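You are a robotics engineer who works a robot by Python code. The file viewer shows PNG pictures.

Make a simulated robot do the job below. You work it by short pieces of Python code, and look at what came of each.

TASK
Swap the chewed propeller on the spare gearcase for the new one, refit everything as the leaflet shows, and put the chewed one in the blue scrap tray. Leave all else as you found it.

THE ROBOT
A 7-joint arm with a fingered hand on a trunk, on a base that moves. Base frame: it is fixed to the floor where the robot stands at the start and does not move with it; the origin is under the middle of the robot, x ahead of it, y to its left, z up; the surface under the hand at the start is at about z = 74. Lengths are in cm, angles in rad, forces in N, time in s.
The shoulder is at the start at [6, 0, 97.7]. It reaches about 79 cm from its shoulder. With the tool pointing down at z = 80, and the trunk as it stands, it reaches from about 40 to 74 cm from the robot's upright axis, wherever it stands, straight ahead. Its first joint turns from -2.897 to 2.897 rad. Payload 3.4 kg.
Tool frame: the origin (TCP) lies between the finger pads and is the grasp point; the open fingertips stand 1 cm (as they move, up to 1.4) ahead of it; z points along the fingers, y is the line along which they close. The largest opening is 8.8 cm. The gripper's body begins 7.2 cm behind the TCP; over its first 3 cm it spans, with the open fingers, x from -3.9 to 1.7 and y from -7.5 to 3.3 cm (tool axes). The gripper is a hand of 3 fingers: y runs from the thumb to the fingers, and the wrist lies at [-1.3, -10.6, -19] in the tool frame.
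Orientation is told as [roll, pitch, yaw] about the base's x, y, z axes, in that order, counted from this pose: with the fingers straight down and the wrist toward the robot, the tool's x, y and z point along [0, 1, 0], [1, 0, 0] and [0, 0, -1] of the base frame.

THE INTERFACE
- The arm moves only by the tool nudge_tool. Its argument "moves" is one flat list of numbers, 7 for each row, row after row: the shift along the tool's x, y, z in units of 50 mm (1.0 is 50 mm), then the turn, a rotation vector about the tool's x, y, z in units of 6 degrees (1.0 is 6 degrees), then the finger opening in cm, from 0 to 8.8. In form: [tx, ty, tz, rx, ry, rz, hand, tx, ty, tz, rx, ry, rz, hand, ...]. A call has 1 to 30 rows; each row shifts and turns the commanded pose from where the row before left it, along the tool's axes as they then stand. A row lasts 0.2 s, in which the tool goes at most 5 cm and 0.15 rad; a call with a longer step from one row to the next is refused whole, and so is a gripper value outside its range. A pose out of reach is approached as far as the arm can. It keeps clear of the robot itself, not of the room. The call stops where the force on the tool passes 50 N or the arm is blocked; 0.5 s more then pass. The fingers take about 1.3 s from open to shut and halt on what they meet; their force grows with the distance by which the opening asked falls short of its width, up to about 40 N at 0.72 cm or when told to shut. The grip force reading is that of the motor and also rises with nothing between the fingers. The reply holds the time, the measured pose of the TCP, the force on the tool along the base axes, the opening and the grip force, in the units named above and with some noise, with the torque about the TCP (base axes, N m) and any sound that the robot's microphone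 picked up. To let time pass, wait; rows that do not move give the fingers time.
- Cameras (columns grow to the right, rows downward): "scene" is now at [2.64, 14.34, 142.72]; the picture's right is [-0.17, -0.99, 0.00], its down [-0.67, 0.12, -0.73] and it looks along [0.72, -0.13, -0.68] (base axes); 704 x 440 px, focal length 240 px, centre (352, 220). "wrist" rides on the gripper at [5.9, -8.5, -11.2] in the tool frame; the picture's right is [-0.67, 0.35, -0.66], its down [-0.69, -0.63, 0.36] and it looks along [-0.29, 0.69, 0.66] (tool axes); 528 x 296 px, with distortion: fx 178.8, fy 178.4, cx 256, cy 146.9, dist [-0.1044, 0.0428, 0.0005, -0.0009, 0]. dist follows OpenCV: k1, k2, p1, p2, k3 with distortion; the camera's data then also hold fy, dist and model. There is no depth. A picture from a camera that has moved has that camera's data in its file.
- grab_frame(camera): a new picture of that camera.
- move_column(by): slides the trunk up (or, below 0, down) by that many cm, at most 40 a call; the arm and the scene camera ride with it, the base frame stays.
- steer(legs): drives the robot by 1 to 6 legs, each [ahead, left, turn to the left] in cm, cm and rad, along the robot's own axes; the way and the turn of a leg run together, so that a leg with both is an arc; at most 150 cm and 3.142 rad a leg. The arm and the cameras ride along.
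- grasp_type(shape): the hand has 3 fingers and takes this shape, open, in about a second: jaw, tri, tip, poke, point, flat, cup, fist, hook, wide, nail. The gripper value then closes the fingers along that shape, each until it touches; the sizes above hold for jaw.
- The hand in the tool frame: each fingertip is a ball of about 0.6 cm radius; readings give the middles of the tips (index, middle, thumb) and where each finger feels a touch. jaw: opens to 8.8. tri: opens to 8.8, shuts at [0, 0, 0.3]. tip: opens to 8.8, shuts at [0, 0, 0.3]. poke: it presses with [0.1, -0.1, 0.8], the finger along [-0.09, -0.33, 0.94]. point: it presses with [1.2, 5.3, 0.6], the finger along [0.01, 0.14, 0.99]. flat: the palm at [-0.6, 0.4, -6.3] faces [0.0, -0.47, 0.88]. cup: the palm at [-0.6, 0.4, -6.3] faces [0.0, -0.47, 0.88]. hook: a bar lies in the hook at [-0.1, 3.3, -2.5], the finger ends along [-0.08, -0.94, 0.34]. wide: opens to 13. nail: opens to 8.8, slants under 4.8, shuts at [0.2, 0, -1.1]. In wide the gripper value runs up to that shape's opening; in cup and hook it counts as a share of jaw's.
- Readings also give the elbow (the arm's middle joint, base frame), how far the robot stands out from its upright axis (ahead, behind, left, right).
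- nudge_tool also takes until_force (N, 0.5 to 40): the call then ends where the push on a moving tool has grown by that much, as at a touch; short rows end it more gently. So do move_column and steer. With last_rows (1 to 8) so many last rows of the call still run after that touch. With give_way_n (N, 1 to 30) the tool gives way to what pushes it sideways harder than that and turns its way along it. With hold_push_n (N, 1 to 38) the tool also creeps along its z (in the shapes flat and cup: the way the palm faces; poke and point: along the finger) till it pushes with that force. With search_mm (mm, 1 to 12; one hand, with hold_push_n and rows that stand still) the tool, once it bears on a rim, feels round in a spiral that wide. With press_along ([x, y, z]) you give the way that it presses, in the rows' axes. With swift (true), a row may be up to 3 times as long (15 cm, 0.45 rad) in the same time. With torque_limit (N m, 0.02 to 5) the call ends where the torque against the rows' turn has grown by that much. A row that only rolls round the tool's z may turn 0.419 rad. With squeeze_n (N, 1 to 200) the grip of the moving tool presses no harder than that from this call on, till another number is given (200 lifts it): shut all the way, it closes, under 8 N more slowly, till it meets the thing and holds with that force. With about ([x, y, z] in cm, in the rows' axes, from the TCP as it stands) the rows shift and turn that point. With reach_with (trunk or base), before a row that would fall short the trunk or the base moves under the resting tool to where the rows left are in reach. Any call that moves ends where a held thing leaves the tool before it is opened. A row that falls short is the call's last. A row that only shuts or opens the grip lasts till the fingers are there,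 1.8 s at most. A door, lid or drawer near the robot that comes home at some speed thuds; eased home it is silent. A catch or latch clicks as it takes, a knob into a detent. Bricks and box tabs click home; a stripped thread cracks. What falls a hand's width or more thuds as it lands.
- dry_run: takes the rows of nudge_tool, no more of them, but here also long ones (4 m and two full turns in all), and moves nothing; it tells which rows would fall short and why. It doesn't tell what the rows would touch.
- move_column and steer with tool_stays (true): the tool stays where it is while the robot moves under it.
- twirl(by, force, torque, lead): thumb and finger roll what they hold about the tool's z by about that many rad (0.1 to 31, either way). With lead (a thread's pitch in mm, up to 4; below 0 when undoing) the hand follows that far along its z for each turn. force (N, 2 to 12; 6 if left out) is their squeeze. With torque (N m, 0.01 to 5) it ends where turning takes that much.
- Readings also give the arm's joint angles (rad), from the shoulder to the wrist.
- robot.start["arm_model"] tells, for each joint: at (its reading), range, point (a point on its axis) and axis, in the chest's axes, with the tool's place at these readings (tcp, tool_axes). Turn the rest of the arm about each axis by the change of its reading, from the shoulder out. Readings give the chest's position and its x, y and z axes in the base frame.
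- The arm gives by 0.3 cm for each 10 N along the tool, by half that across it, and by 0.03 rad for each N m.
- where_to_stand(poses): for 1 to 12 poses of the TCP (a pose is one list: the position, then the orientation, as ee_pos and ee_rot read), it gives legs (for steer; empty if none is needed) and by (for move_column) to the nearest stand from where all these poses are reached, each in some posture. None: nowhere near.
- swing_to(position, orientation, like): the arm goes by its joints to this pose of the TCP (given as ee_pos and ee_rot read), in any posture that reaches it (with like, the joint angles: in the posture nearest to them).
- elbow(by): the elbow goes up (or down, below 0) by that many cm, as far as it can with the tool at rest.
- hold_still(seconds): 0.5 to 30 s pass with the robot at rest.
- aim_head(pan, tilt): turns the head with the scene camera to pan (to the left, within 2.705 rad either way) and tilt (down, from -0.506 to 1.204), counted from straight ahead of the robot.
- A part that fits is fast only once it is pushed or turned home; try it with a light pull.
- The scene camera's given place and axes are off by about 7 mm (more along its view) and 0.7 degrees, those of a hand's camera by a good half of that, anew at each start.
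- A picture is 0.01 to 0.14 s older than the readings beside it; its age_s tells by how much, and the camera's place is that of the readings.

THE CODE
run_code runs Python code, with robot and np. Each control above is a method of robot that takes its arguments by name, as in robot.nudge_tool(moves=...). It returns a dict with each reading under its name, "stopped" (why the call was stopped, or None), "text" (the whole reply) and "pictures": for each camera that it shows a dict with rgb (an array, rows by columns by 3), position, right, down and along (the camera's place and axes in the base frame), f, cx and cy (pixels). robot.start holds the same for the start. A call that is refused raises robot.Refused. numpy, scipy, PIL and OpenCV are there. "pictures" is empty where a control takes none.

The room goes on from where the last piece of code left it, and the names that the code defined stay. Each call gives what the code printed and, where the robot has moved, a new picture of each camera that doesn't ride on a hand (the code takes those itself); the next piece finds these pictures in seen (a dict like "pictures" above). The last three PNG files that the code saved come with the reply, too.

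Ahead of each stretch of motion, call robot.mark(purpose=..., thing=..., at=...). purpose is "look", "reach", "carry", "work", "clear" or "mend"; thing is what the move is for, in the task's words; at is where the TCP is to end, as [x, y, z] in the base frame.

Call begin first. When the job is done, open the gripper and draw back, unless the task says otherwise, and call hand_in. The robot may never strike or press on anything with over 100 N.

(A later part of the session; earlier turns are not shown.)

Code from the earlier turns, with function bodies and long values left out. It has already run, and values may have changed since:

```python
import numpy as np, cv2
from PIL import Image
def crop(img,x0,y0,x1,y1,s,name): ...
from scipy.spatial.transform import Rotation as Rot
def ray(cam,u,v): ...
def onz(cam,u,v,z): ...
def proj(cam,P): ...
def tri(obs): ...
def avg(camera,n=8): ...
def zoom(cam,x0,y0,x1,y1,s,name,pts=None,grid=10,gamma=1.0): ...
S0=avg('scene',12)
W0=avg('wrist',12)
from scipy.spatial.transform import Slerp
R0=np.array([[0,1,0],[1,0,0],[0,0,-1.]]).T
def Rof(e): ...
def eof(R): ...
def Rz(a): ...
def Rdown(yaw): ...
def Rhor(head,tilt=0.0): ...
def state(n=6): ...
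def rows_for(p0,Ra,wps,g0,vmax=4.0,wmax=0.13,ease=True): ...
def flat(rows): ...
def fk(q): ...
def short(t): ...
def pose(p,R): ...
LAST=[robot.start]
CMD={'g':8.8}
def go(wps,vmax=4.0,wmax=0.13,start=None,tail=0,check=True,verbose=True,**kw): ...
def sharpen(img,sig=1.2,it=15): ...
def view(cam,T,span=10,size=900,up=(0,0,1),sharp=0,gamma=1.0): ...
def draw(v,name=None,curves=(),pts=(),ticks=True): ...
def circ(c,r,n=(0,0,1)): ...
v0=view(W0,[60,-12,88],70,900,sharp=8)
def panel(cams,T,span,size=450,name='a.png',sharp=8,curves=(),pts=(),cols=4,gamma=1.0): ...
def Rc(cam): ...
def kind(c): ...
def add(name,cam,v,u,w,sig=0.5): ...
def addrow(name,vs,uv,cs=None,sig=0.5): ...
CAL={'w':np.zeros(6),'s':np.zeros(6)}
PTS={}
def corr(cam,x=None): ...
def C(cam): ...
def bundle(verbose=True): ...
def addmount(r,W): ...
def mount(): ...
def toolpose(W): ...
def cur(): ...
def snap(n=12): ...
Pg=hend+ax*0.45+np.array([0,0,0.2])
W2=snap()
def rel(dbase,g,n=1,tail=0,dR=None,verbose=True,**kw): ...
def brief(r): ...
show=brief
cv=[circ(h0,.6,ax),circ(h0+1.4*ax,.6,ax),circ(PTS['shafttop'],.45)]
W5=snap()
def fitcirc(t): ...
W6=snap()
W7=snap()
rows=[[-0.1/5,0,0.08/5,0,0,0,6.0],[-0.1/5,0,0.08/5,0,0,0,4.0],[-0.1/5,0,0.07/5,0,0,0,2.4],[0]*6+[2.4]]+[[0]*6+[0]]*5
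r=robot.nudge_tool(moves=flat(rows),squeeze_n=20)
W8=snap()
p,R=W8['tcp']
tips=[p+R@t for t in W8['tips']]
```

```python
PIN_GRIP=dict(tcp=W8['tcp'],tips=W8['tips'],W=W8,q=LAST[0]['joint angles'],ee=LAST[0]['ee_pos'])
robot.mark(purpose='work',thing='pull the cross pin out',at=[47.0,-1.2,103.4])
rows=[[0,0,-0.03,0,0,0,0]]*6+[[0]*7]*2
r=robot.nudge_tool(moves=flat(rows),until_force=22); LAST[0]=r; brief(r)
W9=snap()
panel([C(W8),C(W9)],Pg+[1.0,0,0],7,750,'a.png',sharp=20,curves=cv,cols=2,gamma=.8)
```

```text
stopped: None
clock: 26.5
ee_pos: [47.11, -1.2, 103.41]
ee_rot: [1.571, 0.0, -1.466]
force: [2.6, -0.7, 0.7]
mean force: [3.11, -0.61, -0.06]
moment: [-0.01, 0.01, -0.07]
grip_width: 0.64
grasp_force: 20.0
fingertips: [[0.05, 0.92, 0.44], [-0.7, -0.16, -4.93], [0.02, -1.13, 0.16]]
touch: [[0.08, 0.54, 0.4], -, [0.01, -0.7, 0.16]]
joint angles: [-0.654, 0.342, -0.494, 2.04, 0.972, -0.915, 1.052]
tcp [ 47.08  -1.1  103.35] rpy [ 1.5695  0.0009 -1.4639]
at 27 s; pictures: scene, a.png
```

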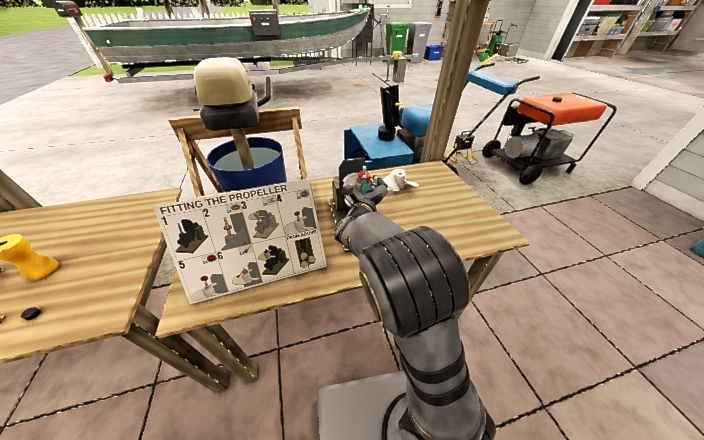

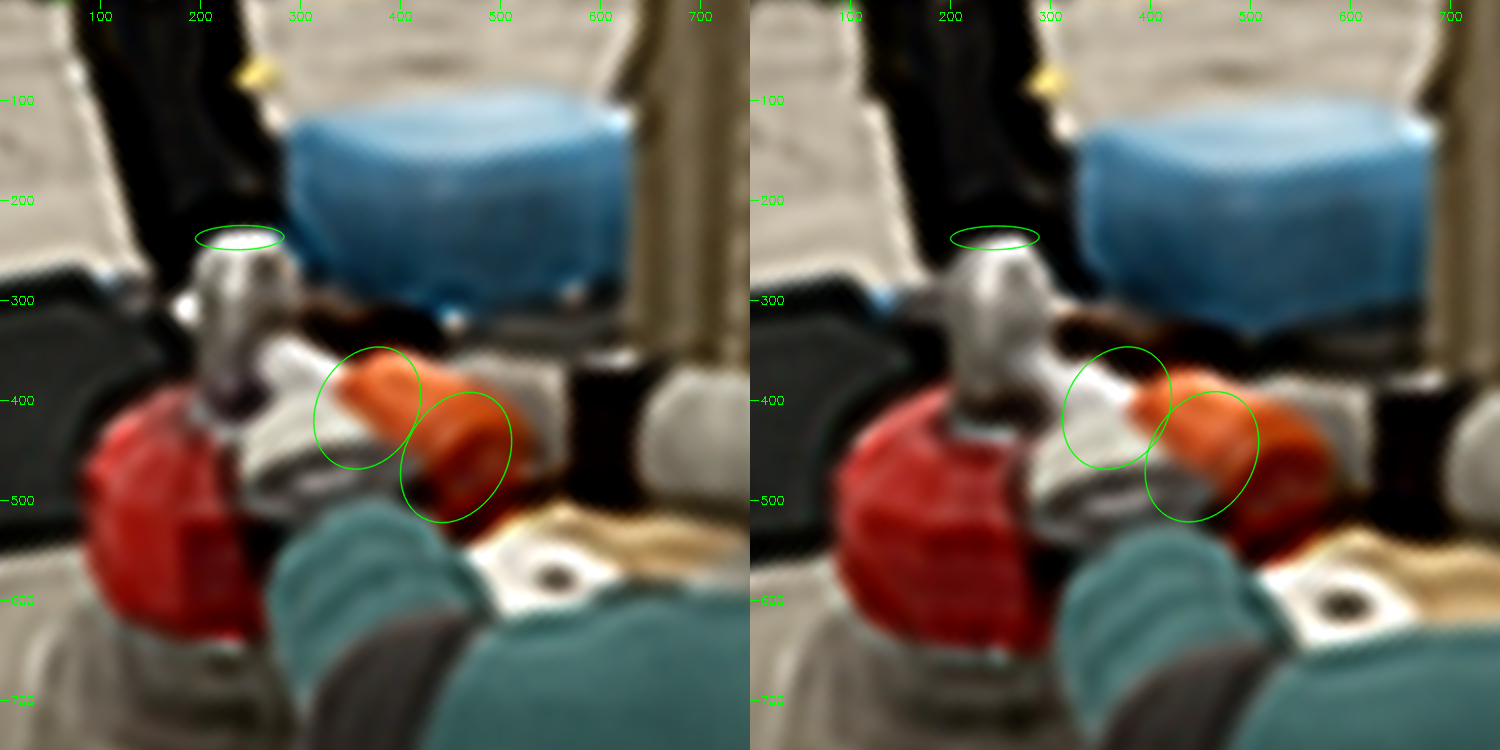

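```python
robot.mark(purpose='work',thing='pull the cross pin out',at=[43.6,-1.55,103.4])
rows=[[0,0,-0.05,0,0,0,0]]*6+[[0,0,-0.1,0,0,0,0]]*4
r=robot.nudge_tool(moves=flat(rows),until_force=10,squeeze_n=13); LAST[0]=r; brief(r)
W10=snap(); S10=avg('scene',4)
p,R=W10['tcp']
line=np.array([p+R@[0.04,-.1,z] for z in (0,5)])
panel([C(W10),C(S10)],p+R@[0,0,3.5],9,850,'a.png',sharp=20,curves=[cv[2],line],cols=2,gamma=.8)
```

```text
stopped: None
clock: 29.0
ee_pos: [43.43, -1.45, 103.26]
ee_rot: [1.57, -0.001, -1.463]
force: [-0.7, 0.9, 0.1]
moment: [-0.03, -0.02, 0.0]
grip_width: 0.7
grasp_force: 12.7
fingertips: [[0.05, 0.92, 0.44], [-0.7, -0.16, -4.93], [-0.1, -1.18, 0.19]]
touch: [[0.03, 0.49, 0.36], -, [-0.1, -0.79, 0.27]]
joint angles: [-0.682, 0.22, -0.489, 2.197, 0.941, -0.984, 1.061]
heard: pop
tcp [ 43.46  -1.33 103.2 ] rpy [ 1.5696 -0.0006 -1.4643]
at 29 s; pictures: scene, a.png
```

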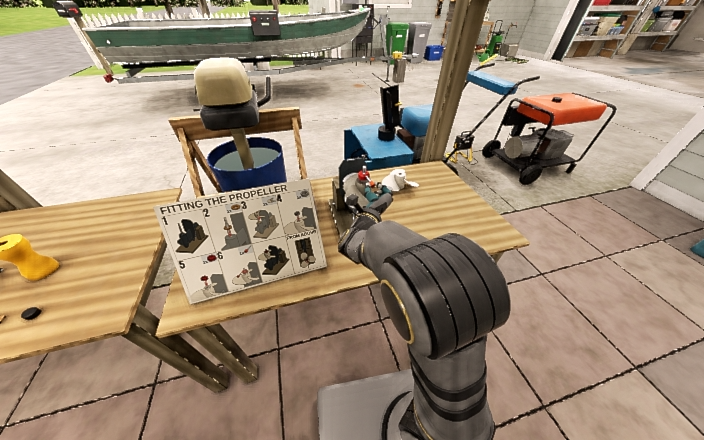

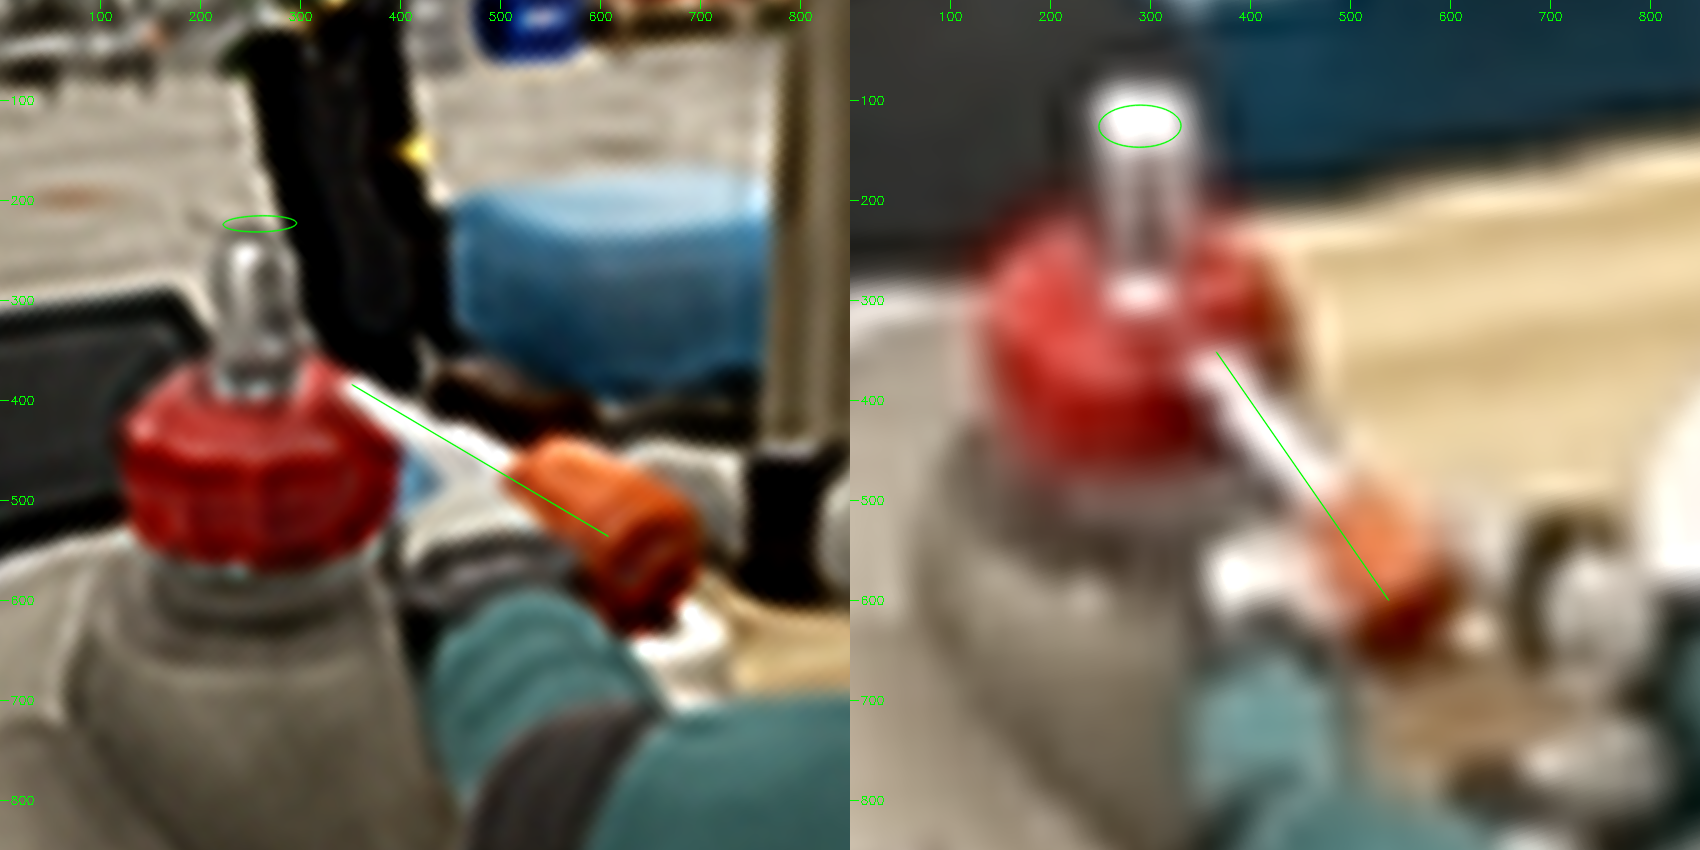

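```python
SH=np.array([51.1,-0.52])
HAND=[([0,0,0],1.8),([0,3,-3],1.5),([0,-3,-3],1.5),([0,3,-6],2),([0,-4.5,-6],2.3),([-1,0,-9],3.5),([-1,-5,-11],4.2),([5.9,-8.5,-11.2],2.8),([-1.3,-8,-15],5),([-1.3,-10.6,-19],5.5)]
def dcyl(P,c,r,z0,z1):
    a=np.linalg.norm(P[:2]-c)-r; b=max(z0-P[2],P[2]-z1)
    return np.hypot(max(a,0),max(b,0))+min(max(a,b),0)
def dbox(P,c,h,yaw=0.105):
    q=np.abs(Rz(-yaw)@(P-np.array(c)))-np.array(h); return np.linalg.norm(np.maximum(q,0))+min(q.max(),0)
def dleaf(P):
    return dbox(P,[48,39,87],[13,24,14])
def clear(wps,extra=(),start=None,prop=True):
    p,R=cur() if start is None else start; rows=rows_for(p,R,wps,0,vmax=2,wmax=.07); best={}
    for i,rw in enumerate(rows):
        p=p+R@np.array(rw[:3])*5; R=R@Rot.from_rotvec(np.array(rw[3:6])*np.radians(6)).as_matrix()
        for k,(c,r) in enumerate(HAND+list(extra)):
            P=p+R@np.array(c,float)
            ds=dict(case=dbox(P,[58,0.2,84],[16,3,9]),plate=dbox(P,[62.5,0.7,90],[1.5,6,12]),table=P[2]-74,leaf=dleaf(P))
            if prop: ds['prop']=dcyl(P,SH,9.3,92,100.5)
            for n,d in ds.items():
                if n not in best or d-r<best[n][0]: best[n]=(round(float(d-r),1),k,f'{i}/{len(rows)}')
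    print(best)
def slerp(Ra,Rb,t): return Slerp([0,1],Rot.from_matrix(np.array([Ra,Rb])))(t).as_matrix()
PIN_OUT=dict(W=W10,tcp=W10['tcp'],ee=LAST[0]['ee_pos'])
p,R=cur()
Pb=np.array([40.9,-19.7,85.0])
wps=[([41.0,-9,103.5],slerp(R,R0,.25),0),([40.3,-18,96],slerp(R,R0,.7),0),(Pb,R0,0)]
clear(wps,extra=[([0,0,5],.3)])
print(robot.dry_run(moves=flat(rows_for(p,R,wps,0)))['text'])
```

```text
{'case': (7.6, 10, '12/31'), 'plate': (12.7, 10, '0/31'), 'table': (5.7, 10, '30/31'), 'leaf': (9.1, 8, '0/31'), 'prop': (0.2, 10, '8/31')}
every row is in reach
fingertips at the last pose, as now bent (base frame): [[41.9, -19.8, 84.8], [40.8, -20.6, 90.1], [39.8, -19.9, 85.0]]
at 29 s; pictures: scene
```

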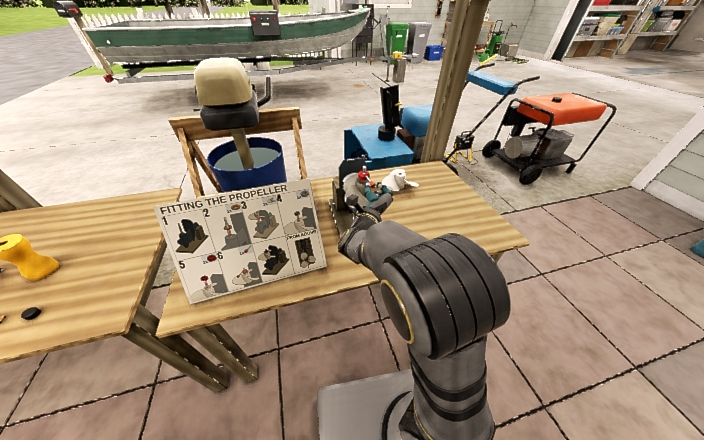

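```python
wps=[([40.0,-10,105],slerp(R,R0,.22),0),([40.0,-19,97],slerp(R,R0,.68),0),(Pb,R0,0)]
clear(wps,extra=[([0,0,5],.3)])
robot.mark(purpose='carry',thing='cross pin to its wooden block',at=[40.9,-19.7,79.5])
r=go(wps)
W11=snap(); S11=avg('scene',4)
p,R=W11['tcp']
line=np.array([p+R@[0.0,-.1,z] for z in (0,5)])
panel([C(W11),C(S11)],[40.9,-19.7,80.5],14,850,'a.png',sharp=20,curves=[line],cols=2,gamma=.8,pts=[PTS['block']])
```

```text
{'case': (8.6, 0, '0/31'), 'plate': (12.8, 10, '0/31'), 'table': (5.7, 10, '30/31'), 'leaf': (9.4, 8, '0/31'), 'prop': (1.1, 0, '0/31')}
stopped: None
clock: 33.1
ee_pos: [41.02, -19.83, 85.18]
ee_rot: [0.004, 0.003, 0.004]
force: [0.6, -0.4, 0.1]
moment: [-0.01, 0.01, -0.04]
grip_width: 0.64
grasp_force: 13.2
fingertips: [[0.05, 0.92, 0.44], [-0.7, -0.16, -4.93], [0.11, -1.23, 0.33]]
touch: [[0.1, 0.57, 0.4], -, [0.11, -0.81, 0.36]]
joint angles: [-0.19, 0.752, -0.949, 1.628, -1.765, -0.841, 1.789]
tcp [ 40.99 -19.86  85.16] rpy [0.0038 0.0038 0.0042]
at 33 s; pictures: scene, a.png
```

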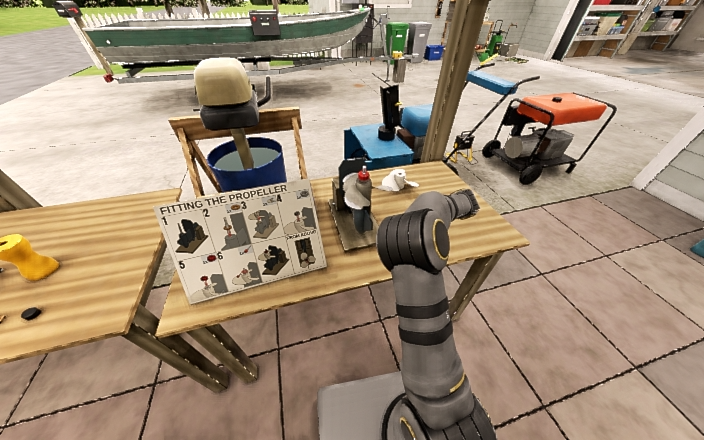

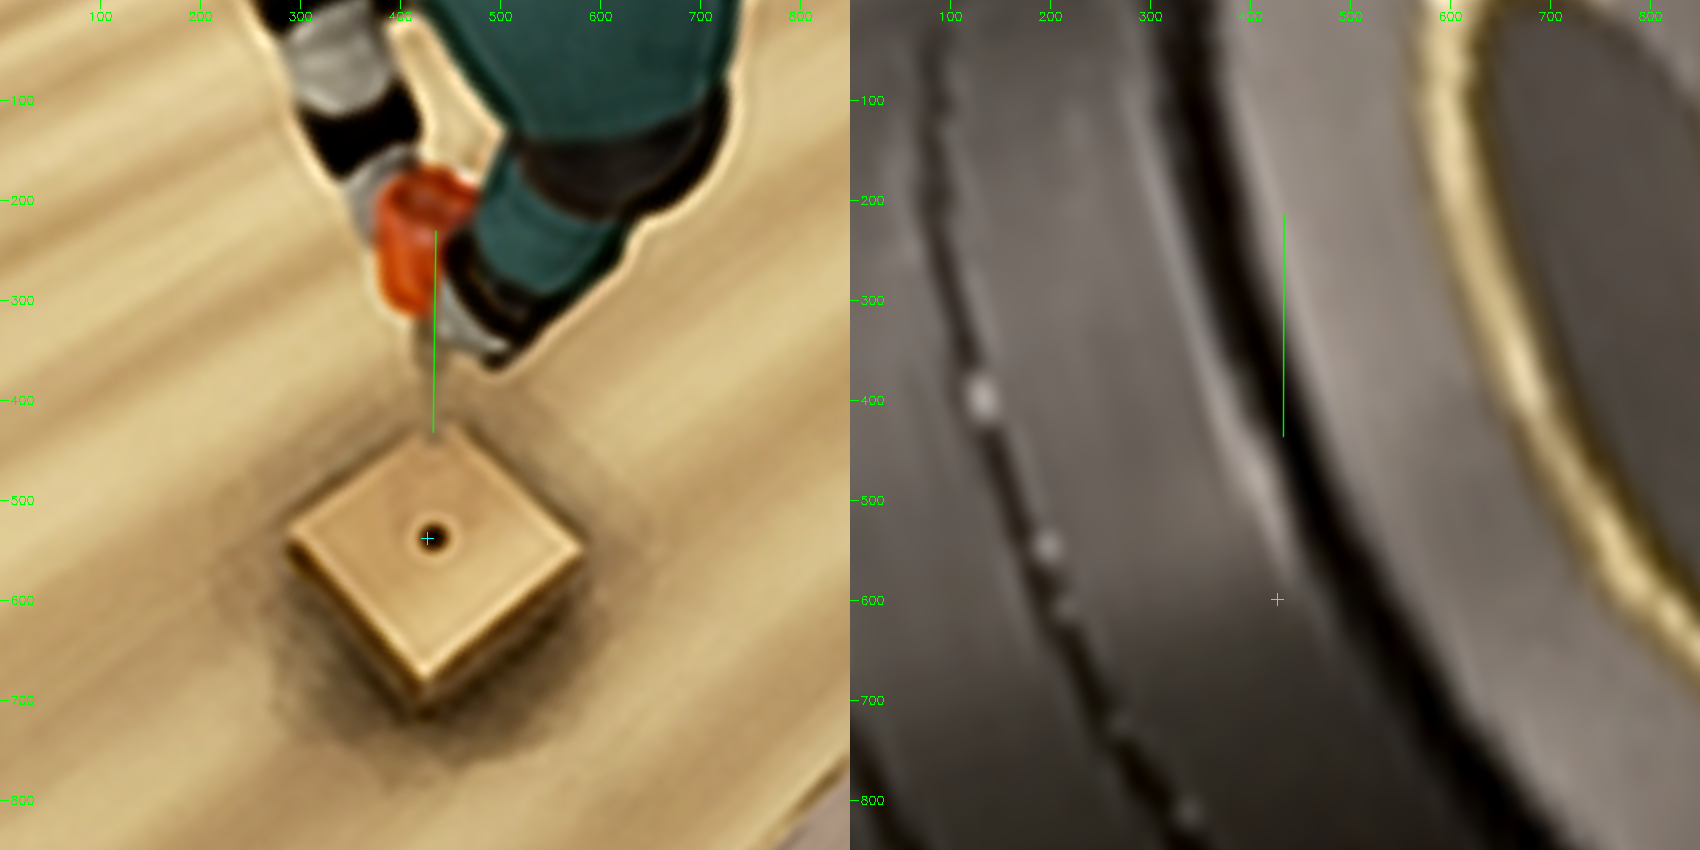

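```python
def toolcam(W):
    t,Rm=mount(); c=dict(W); x=CAL['w']; R=Rm@Rot.from_rotvec(x[3:]).as_matrix()
    c.update(position=t+Rm@x[:3],right=R[:,0],down=R[:,1],along=R[:,2]); return c
def tview(Ws,T=(0,0,2.8),span=7,size=750,name='a.png',curves=(),pts=(),sharp=15,gamma=1.0,cols=2):
    vs=[view(toolcam(W),T,span,size,up=(0,0,-1),sharp=sharp,gamma=gamma) for W in Ws]
    ims=[draw(v,None,curves,pts) for v in vs]
    while len(ims)%cols and len(ims)>cols: ims.append(np.zeros_like(ims[0]))
    Image.fromarray(np.vstack([np.hstack(ims[i:i+cols]) for i in range(0,len(ims),cols)])).save(name); return vs
W11=snap(40)
tv=tview([W10,W11],pts=[[0,-.1,z] for z in (1,2,3,4,5)],size=850)
vb=view(W11,[40.9,-19.7,77],8,800,sharp=10); draw(vb,'b.png')
```

```text
tcp [ 40.99 -19.86  85.17] rpy [0.0038 0.0037 0.0042]
at 33 s; pictures: a.png, b.png
```

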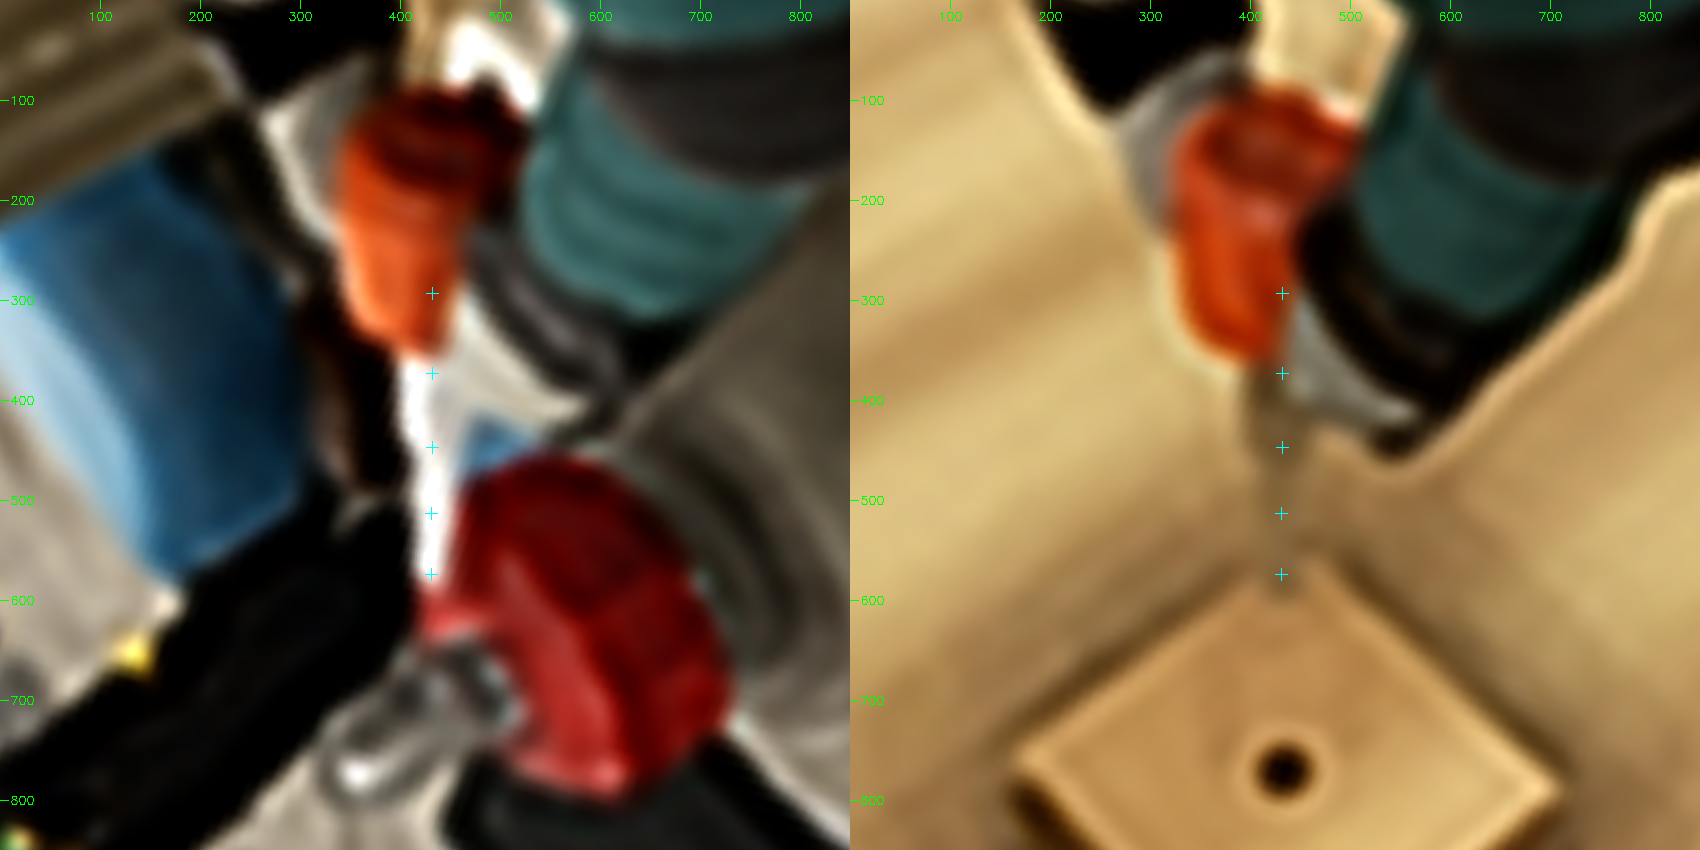

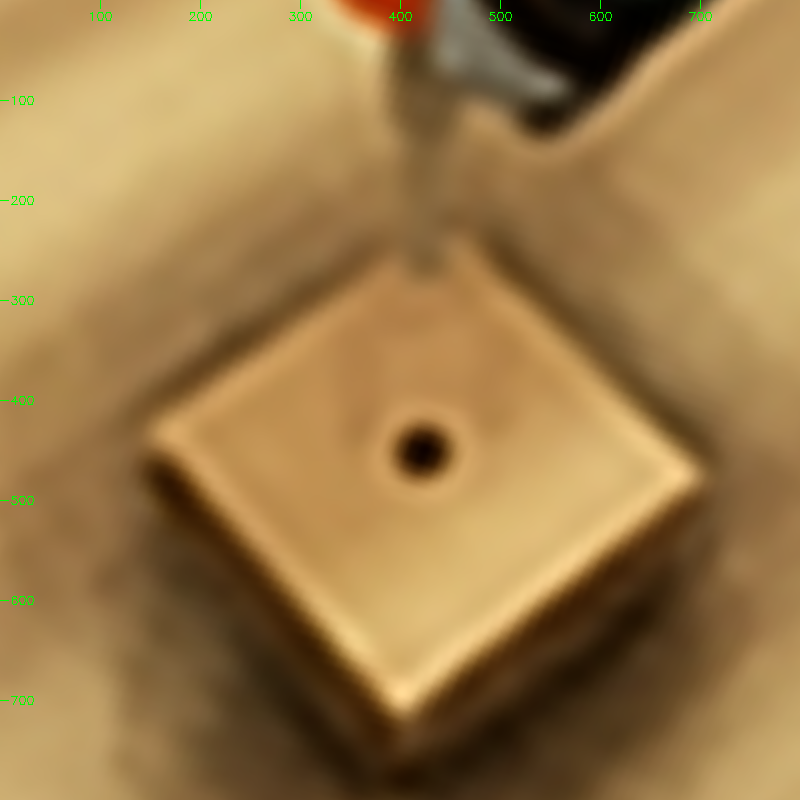

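```python
add('block',W11,vb,422,451,.3)
addrow('bcN',[S0,v0,vb],[(432.6,285),(600,768),(402,712)],cs=[S0,W0,W11],sig=.8)
addrow('bcL',[S0,v0,vb],[(426.3,274.3),(574,706),(148,440)],cs=[S0,W0,W11],sig=.8)
addrow('bcR',[S0,v0,vb],[(443.8,281.8),(651,748),(707,473)],cs=[S0,W0,W11],sig=.8)
bundle()
print(onz(C(W11),*proj(W11,onz(vb,422,451,77))[0],76.0),onz(C(W11),*proj(W11,onz(vb,422,451,77))[0],76.5))
```

```text
w [ 0.1105 -0.3221 -0.0365 -0.0075  0.0063  0.0006] [0.099  0.0932 0.2608 0.0017 0.0018 0.0037]
s [ 0.0406 -0.1691  0.5775 -0.0083  0.0055  0.0011] [0.2262 0.176  0.4008 0.0026 0.003  0.0046]
greenlabel [ 689.24 -225.62   67.14] [72.39 25.45  6.67] [0.2, 0.4, 0.1, 0.3]
greylabel [ 702.42 -290.42   66.04] [76.05 33.36  6.92] [0.1, 0.2, 0.2, 0.1]
bluebin [ 732.32 -345.28   24.7 ] [90.3  44.82 13.04] [0.1, 0.1, 0.2, 0.2]
rust [535.48 -96.65   2.43] [46.78  9.68 11.26] [0.1, 0.1, 0.1, 0.2]
yellow [177.16 -55.93  80.13] [7.2  2.88 2.19] [0.4, 0.3, 0.5, 0.5]
bluecorner [147.67 -61.93  53.49] [6.95 3.74 3.82] [0.3, 0.3, 0.3]
bluecorner2 [147.79 -29.43  51.62] [9.22 2.49 5.6 ] [0.2, 0.2, 0.2]
newhole [ 80.29 -24.95  81.35] [1.04 0.6  0.69] [0.1, 0.2, 0.1]
shafttop [ 51.09  -0.54 104.53] [0.26 0.15 0.19] [0.2, 0.3, 0.2, 0.0]
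hend [ 47.34  -0.93 103.54] [0.25 0.15 0.21] [0.3, 0.0, 0.2, 0.0]
block [ 40.99 -19.97  75.93] [0.34 0.28 0.77] [0.1, 0.1, 0.0]
baseR [45.75 -8.88 75.15] [0.51 0.36 1.03] [0.4, 0.1, 0.3]
plateL1 [62.77  5.77 98.04] [0.89 0.2  0.45] [0.4, 0.3, 0.2]
plateL2 [ 63.7    3.95 100.27] [0.85 0.22 0.4 ] [0.4, 0.9, 0.7]
tip10 [ 42.14  -4.3  104.36] [0.17 0.13 0.12] [0.1]
tip11 [ 42.08  -4.24 102.96] [0.17 0.13 0.13] [0.1]
tip12 [ 41.34   1.14 103.85] [0.22 0.15 0.16] [0.6, 0.3]
bcN [ 38.69 -18.16  75.89] [0.37 0.31 1.08] [0.2, 1.1, 0.3]
bcL [ 42.89 -17.72  75.67] [0.53 0.29 1.05] [0.3, 0.8, 0.4]
bcR [ 38.88 -22.02  76.52] [0.51 0.64 1.49] [0.7, 1.0, 0.5]
[ 40.96182965 -19.95539216  76.        ] [ 40.76066735 -19.8090432   76.5       ]
at 33 s; pictures: none, as the robot has not moved
```

```python
robot.mark(purpose='carry',thing='cross pin into its wooden block',at=[41.05,-19.95,79.6])
r=rel([0.08,-0.10,-3.45],0,n=4,until_force=2.5)
W12=snap(30)
tv=tview([W11,W12],T=(0,0,4.5),span=5,pts=[[0,-.1,z] for z in (3,4,5,6,7,8,9)],size=850)
```

```text
stopped: None
clock: 34.9
ee_pos: [41.13, -19.95, 81.77]
ee_rot: [0.004, 0.003, 0.002]
force: [0.2, -0.8, -0.1]
moment: [-0.01, 0.0, -0.01]
grip_width: 0.64
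grasp_force: 13.0
fingertips: [[0.05, 0.92, 0.44], [-0.7, -0.16, -4.93], [0.11, -1.23, 0.33]]
touch: [[0.18, 0.62, 0.41], -, [0.09, -0.79, 0.25]]
joint angles: [-0.145, 0.808, -0.885, 1.639, -1.676, -0.801, 1.698]
tcp [ 41.11 -20.01  81.58] rpy [0.0032 0.0033 0.0055]
at 35 s; pictures: scene, a.png
```

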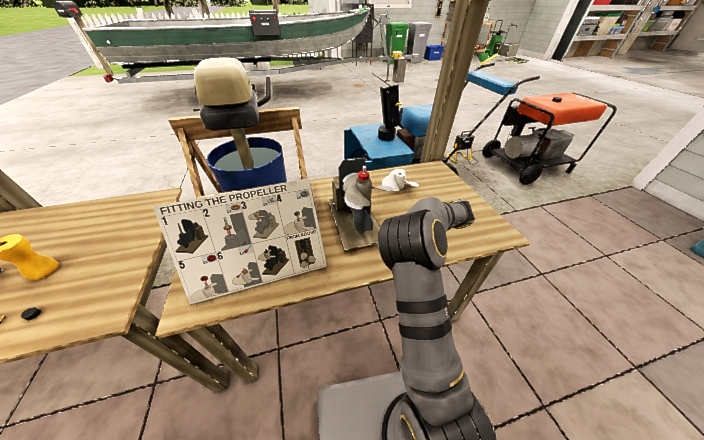

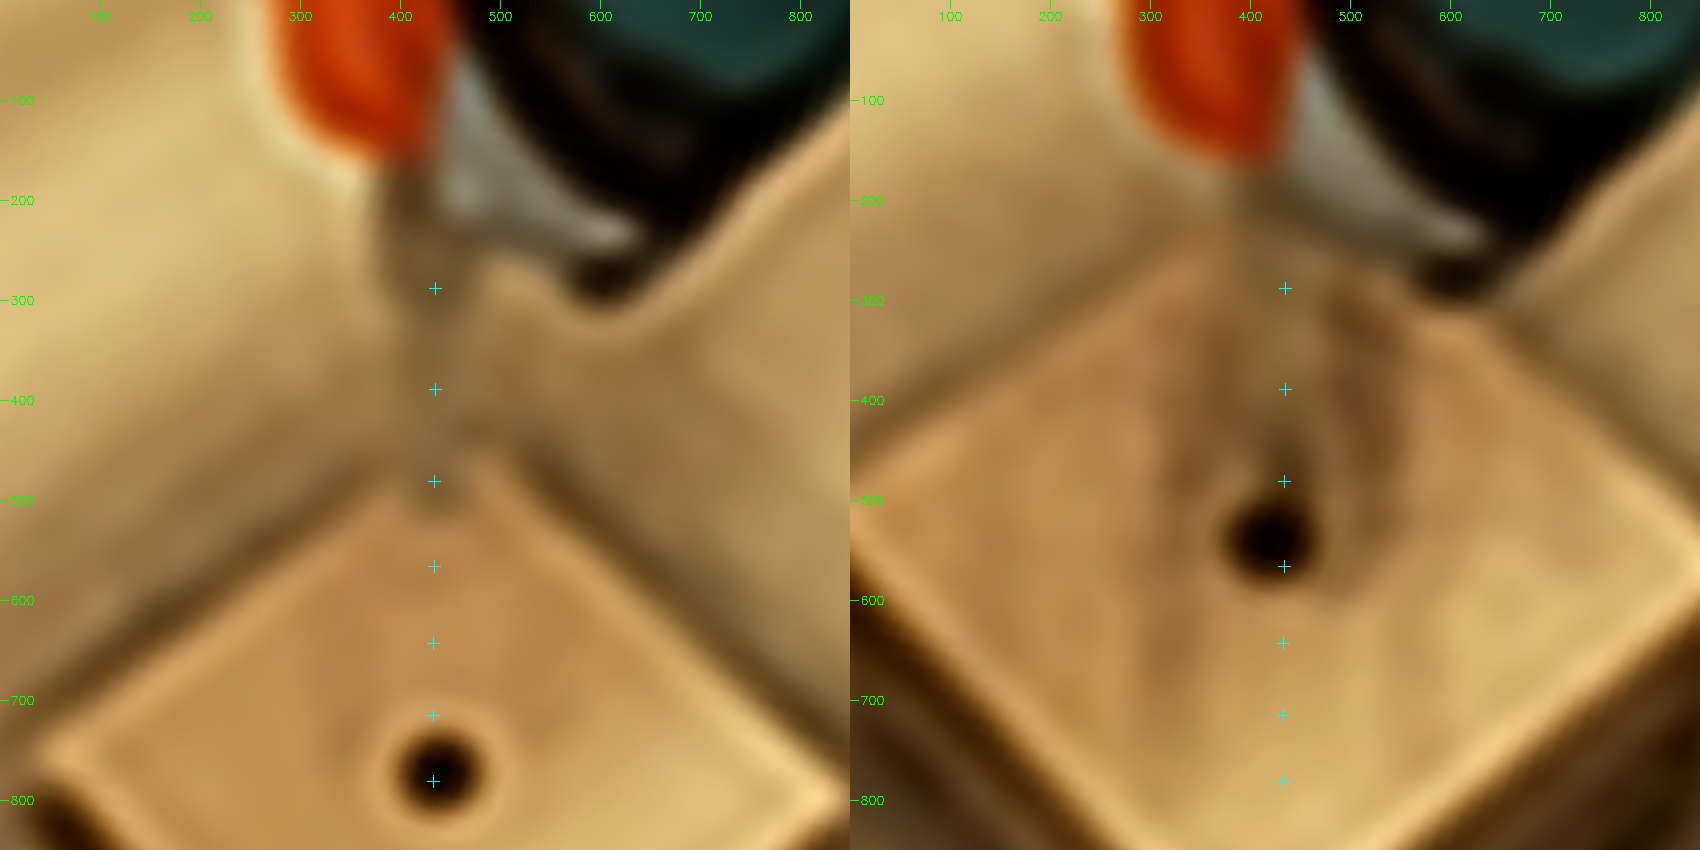

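```python
rows=[[0.06/5,0.04/5,0.1/5,0,0,0,0]]+[[0,0,0.15/5,0,0,0,0]]*5+[[0,0,0.25/5,0,0,0,0]]*7
r=robot.nudge_tool(moves=flat(rows),until_force=2.5); LAST[0]=r; brief(r)
W13=snap(30)
tv=tview([W12,W13],T=(0,0,3.5),span=7,pts=[[0,-.1,z] for z in (3,4,5,6,7,8,9)],size=850)
```

```text
stopped: None
clock: 38.9
ee_pos: [41.08, -19.95, 79.11]
ee_rot: [0.004, 0.001, 0.002]
force: [1.2, -1.1, 0.5]
moment: [-0.04, -0.01, 0.01]
grip_width: 0.64
grasp_force: 12.9
fingertips: [[0.05, 0.92, 0.44], [-0.7, -0.16, -4.93], [0.05, -1.07, 0.25]]
touch: [[0.1, 0.52, 0.42], -, [0.14, -0.75, 0.07]]
joint angles: [-0.12, 0.846, -0.838, 1.656, -1.6, -0.766, 1.623]
tcp [ 41.13 -19.81  79.11] rpy [0.0042 0.0007 0.0047]
at 39 s; pictures: scene, a.png
```

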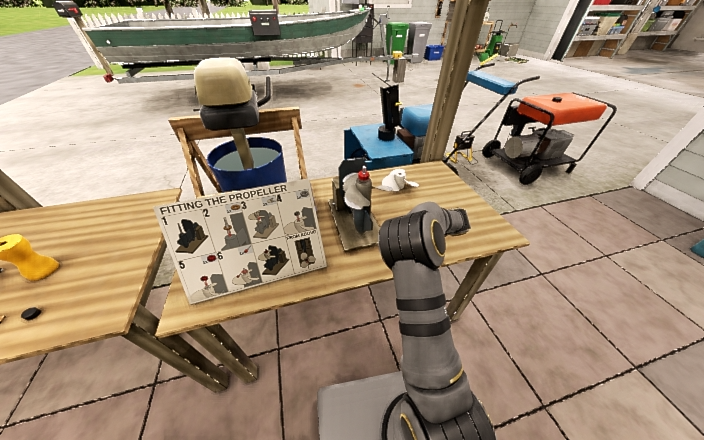

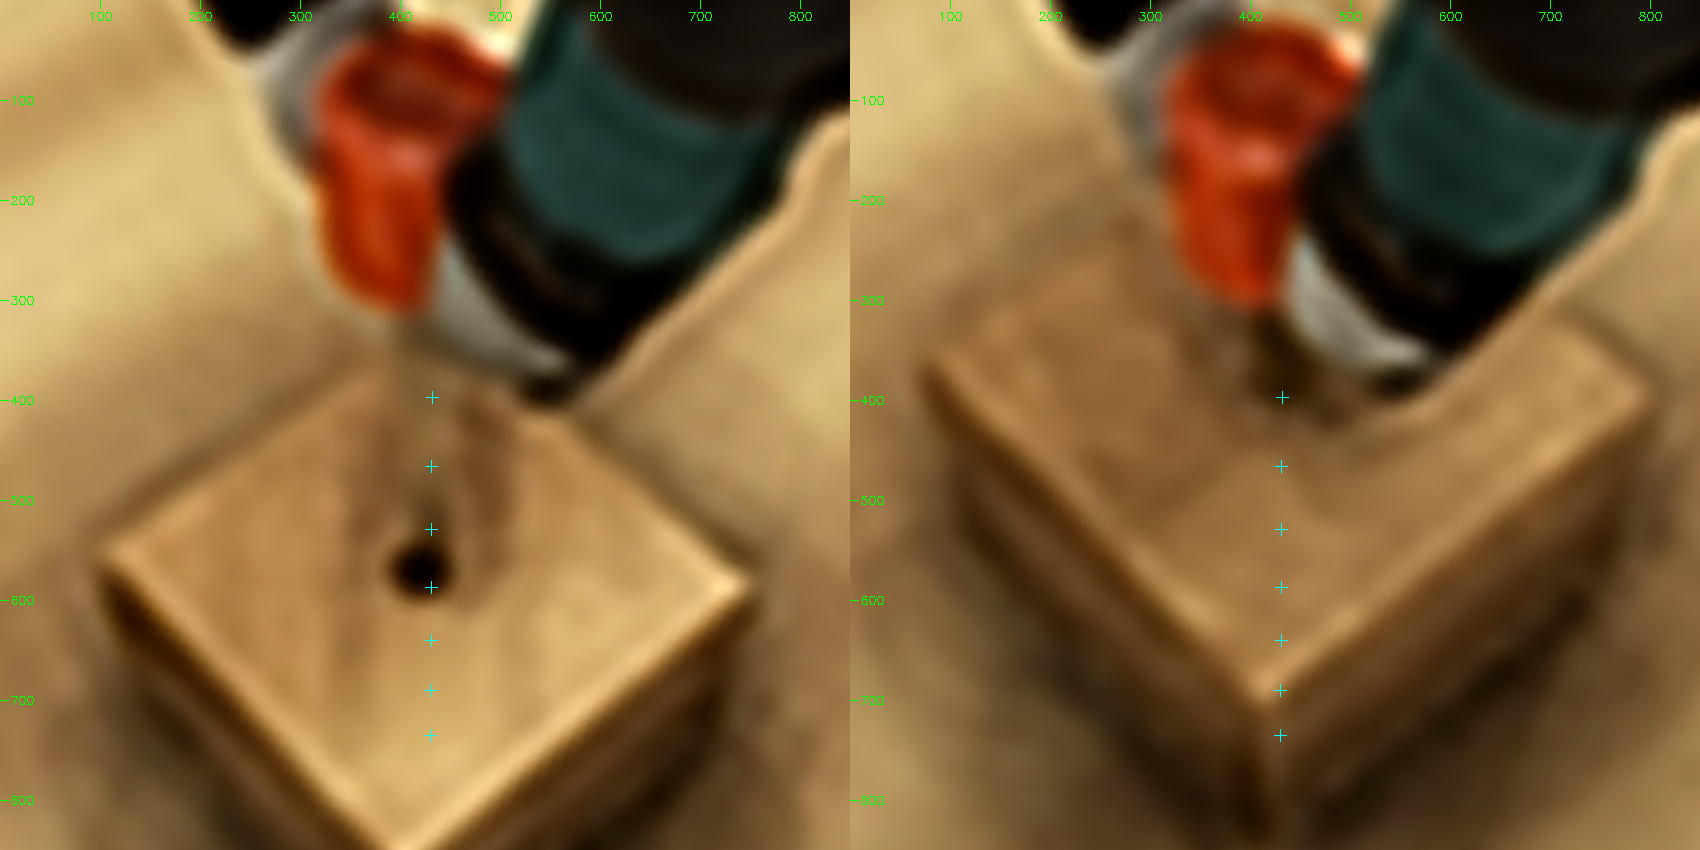

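```python
rows=[[0,0,0.12/5,0,0,0,0]]*10
r=robot.nudge_tool(moves=flat(rows),until_force=2.0); LAST[0]=r; brief(r)
W14=snap(30)
tv=tview([W13,W14],T=(0,0,3.5),span=9,pts=[[0,-.1,z] for z in (3,4,5,6,7,8,9)],size=850)
```

```text
stopped: stopped in row 3: the force on the tool changed by as much as was asked; the commanded pose now lies on the row's line, as far along as the tool got
clock: 40.0
ee_pos: [41.13, -19.96, 79.09]
ee_rot: [0.004, 0.003, 0.002]
force: [0.2, -0.7, 1.0]
moment: [-0.03, -0.03, 0.03]
grip_width: 0.65
grasp_force: 13.4
fingertips: [[0.05, 0.92, 0.44], [-0.7, -0.16, -4.93], [0.05, -1.07, 0.25]]
touch: [[0.08, 0.62, 0.36], -, [0.14, -0.8, 0.19]]
joint angles: [-0.12, 0.848, -0.836, 1.653, -1.602, -0.768, 1.627]
stopped in row 3: the force on the tool changed by as much as was asked; the commanded pose now lies on the row's line, as far along as the tool got
tcp [ 41.17 -19.82  79.09] rpy [0.0043 0.0012 0.0046]
at 40 s; pictures: scene, a.png
```

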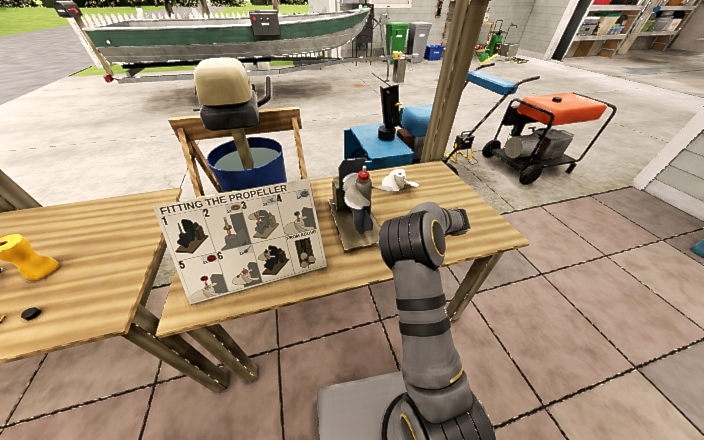

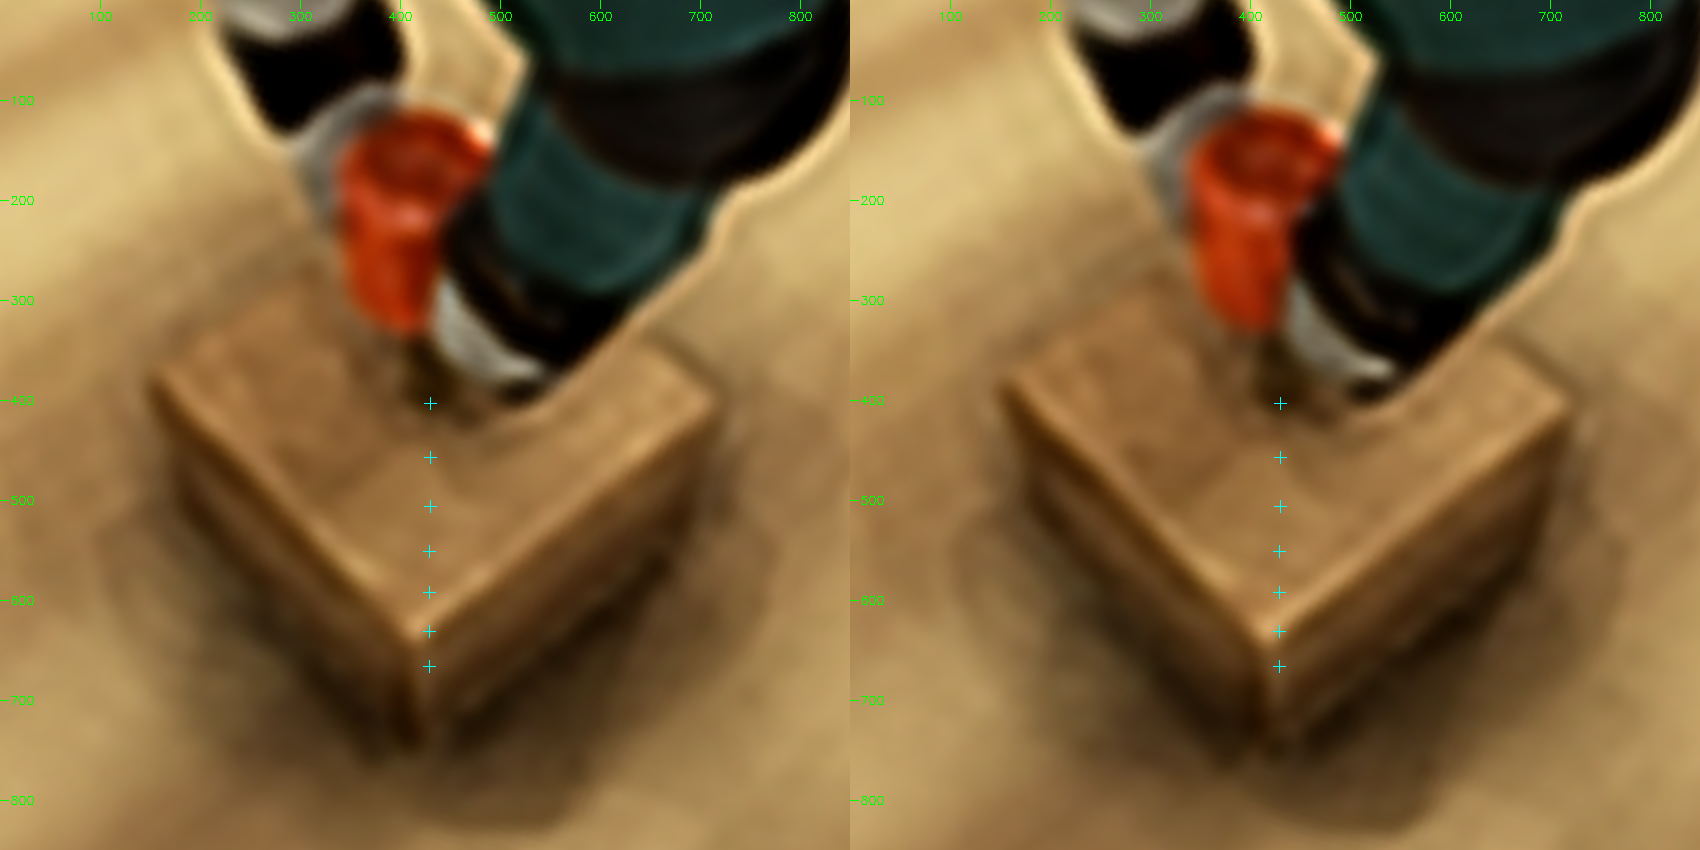

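```python
PIN_PARK=dict(W=W14,tcp=W14['tcp'],ee=LAST[0]['ee_pos'],q=LAST[0]['joint angles'])
robot.mark(purpose='clear',thing='cross pin in its block',at=[41.1,-19.9,85.0])
rows=[[0]*6+[1.6],[0]*6+[2.6],[0,0,-.1,0,0,0,3.2],[0,0,-.3,0,0,0,4.0],[0,0,-.5,0,0,0,5.0],[0,0,-.3,0,0,0,5.5]]
r=robot.nudge_tool(moves=flat(rows)); LAST[0]=r; CMD['g']=5.5; show(r); print(r['elbow'])
W15=snap(20)
panel([C(W15)],[41,-19.9,78],12,800,'a.png',sharp=12,curves=[np.array([[41.03,-19.92,z] for z in (76,79.6)])])
p,R=cur()
for base,dz in [((13,-4),0),((13,-4),6),((10,-10),0)]:
    d=np.array([-13.72-base[0],-base[1],-dz])
    for nm,T,yw in [('nut',[51.1,-.5,101.7],0),('lift',[51.1,-.5,114],0),('park',[56,-21,75],-.2),('tray',[73.5,29,83],.5),('new',[80.3,-25,80],-.3)]:
        rows=rows_for(p,R,[(d+T,Rdown(yw),5)],5)
        print(base,dz,nm,short(robot.dry_run(moves=flat(rows))['text']))
```

```text
stopped: None
clock: 42.5
ee_pos: [41.06, -19.93, 85.07]
ee_rot: [0.004, 0.003, 0.002]
force: [0.5, 0.1, -0.6]
moment: [0.01, -0.01, -0.02]
grip_width: 5.22
grasp_force: 0.1
fingertips: [[0.0, 3.32, 0.31], [-0.63, -0.29, -3.96], [-0.04, -3.36, 0.15]]
joint angles: [-0.18, 0.749, -0.937, 1.627, -1.768, -0.836, 1.787]
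[11.86, 0.72, 115.13]
tcp [ 41.1  -19.9   85.08] rpy [0.003  0.0003 0.0038]
(13, -4) 0 nut every row is in reach
(13, -4) 0 lift every row is in reach
(13, -4) 0 park every row is in reach
(13, -4) 0 tray every row is in reach
(13, -4) 0 new every row is in reach
(13, -4) 6 nut every row is in reach
(13, -4) 6 lift every row is in reach
(13, -4) 6 park every row is in reach
(13, -4) 6 tray every row is in reach
(13, -4) 6 new every row is in reach
(10, -10) 0 nut every row is in reach
(10, -10) 0 lift every row is in reach
(10, -10) 0 park every row is in reach
(10, -10) 0 tray would fall short: row 15, 16 (row 15: joint 7 at its end (1 is at the shoulder); short by 0.6 cm and 0.0 rad; no clear posture reaches the last pose from here; it does with the base 10.0 cm ahead and 0.0 to the left; it does with 
(10, -10) 0 new every row is in reach
at 43 s; pictures: scene, a.png
```

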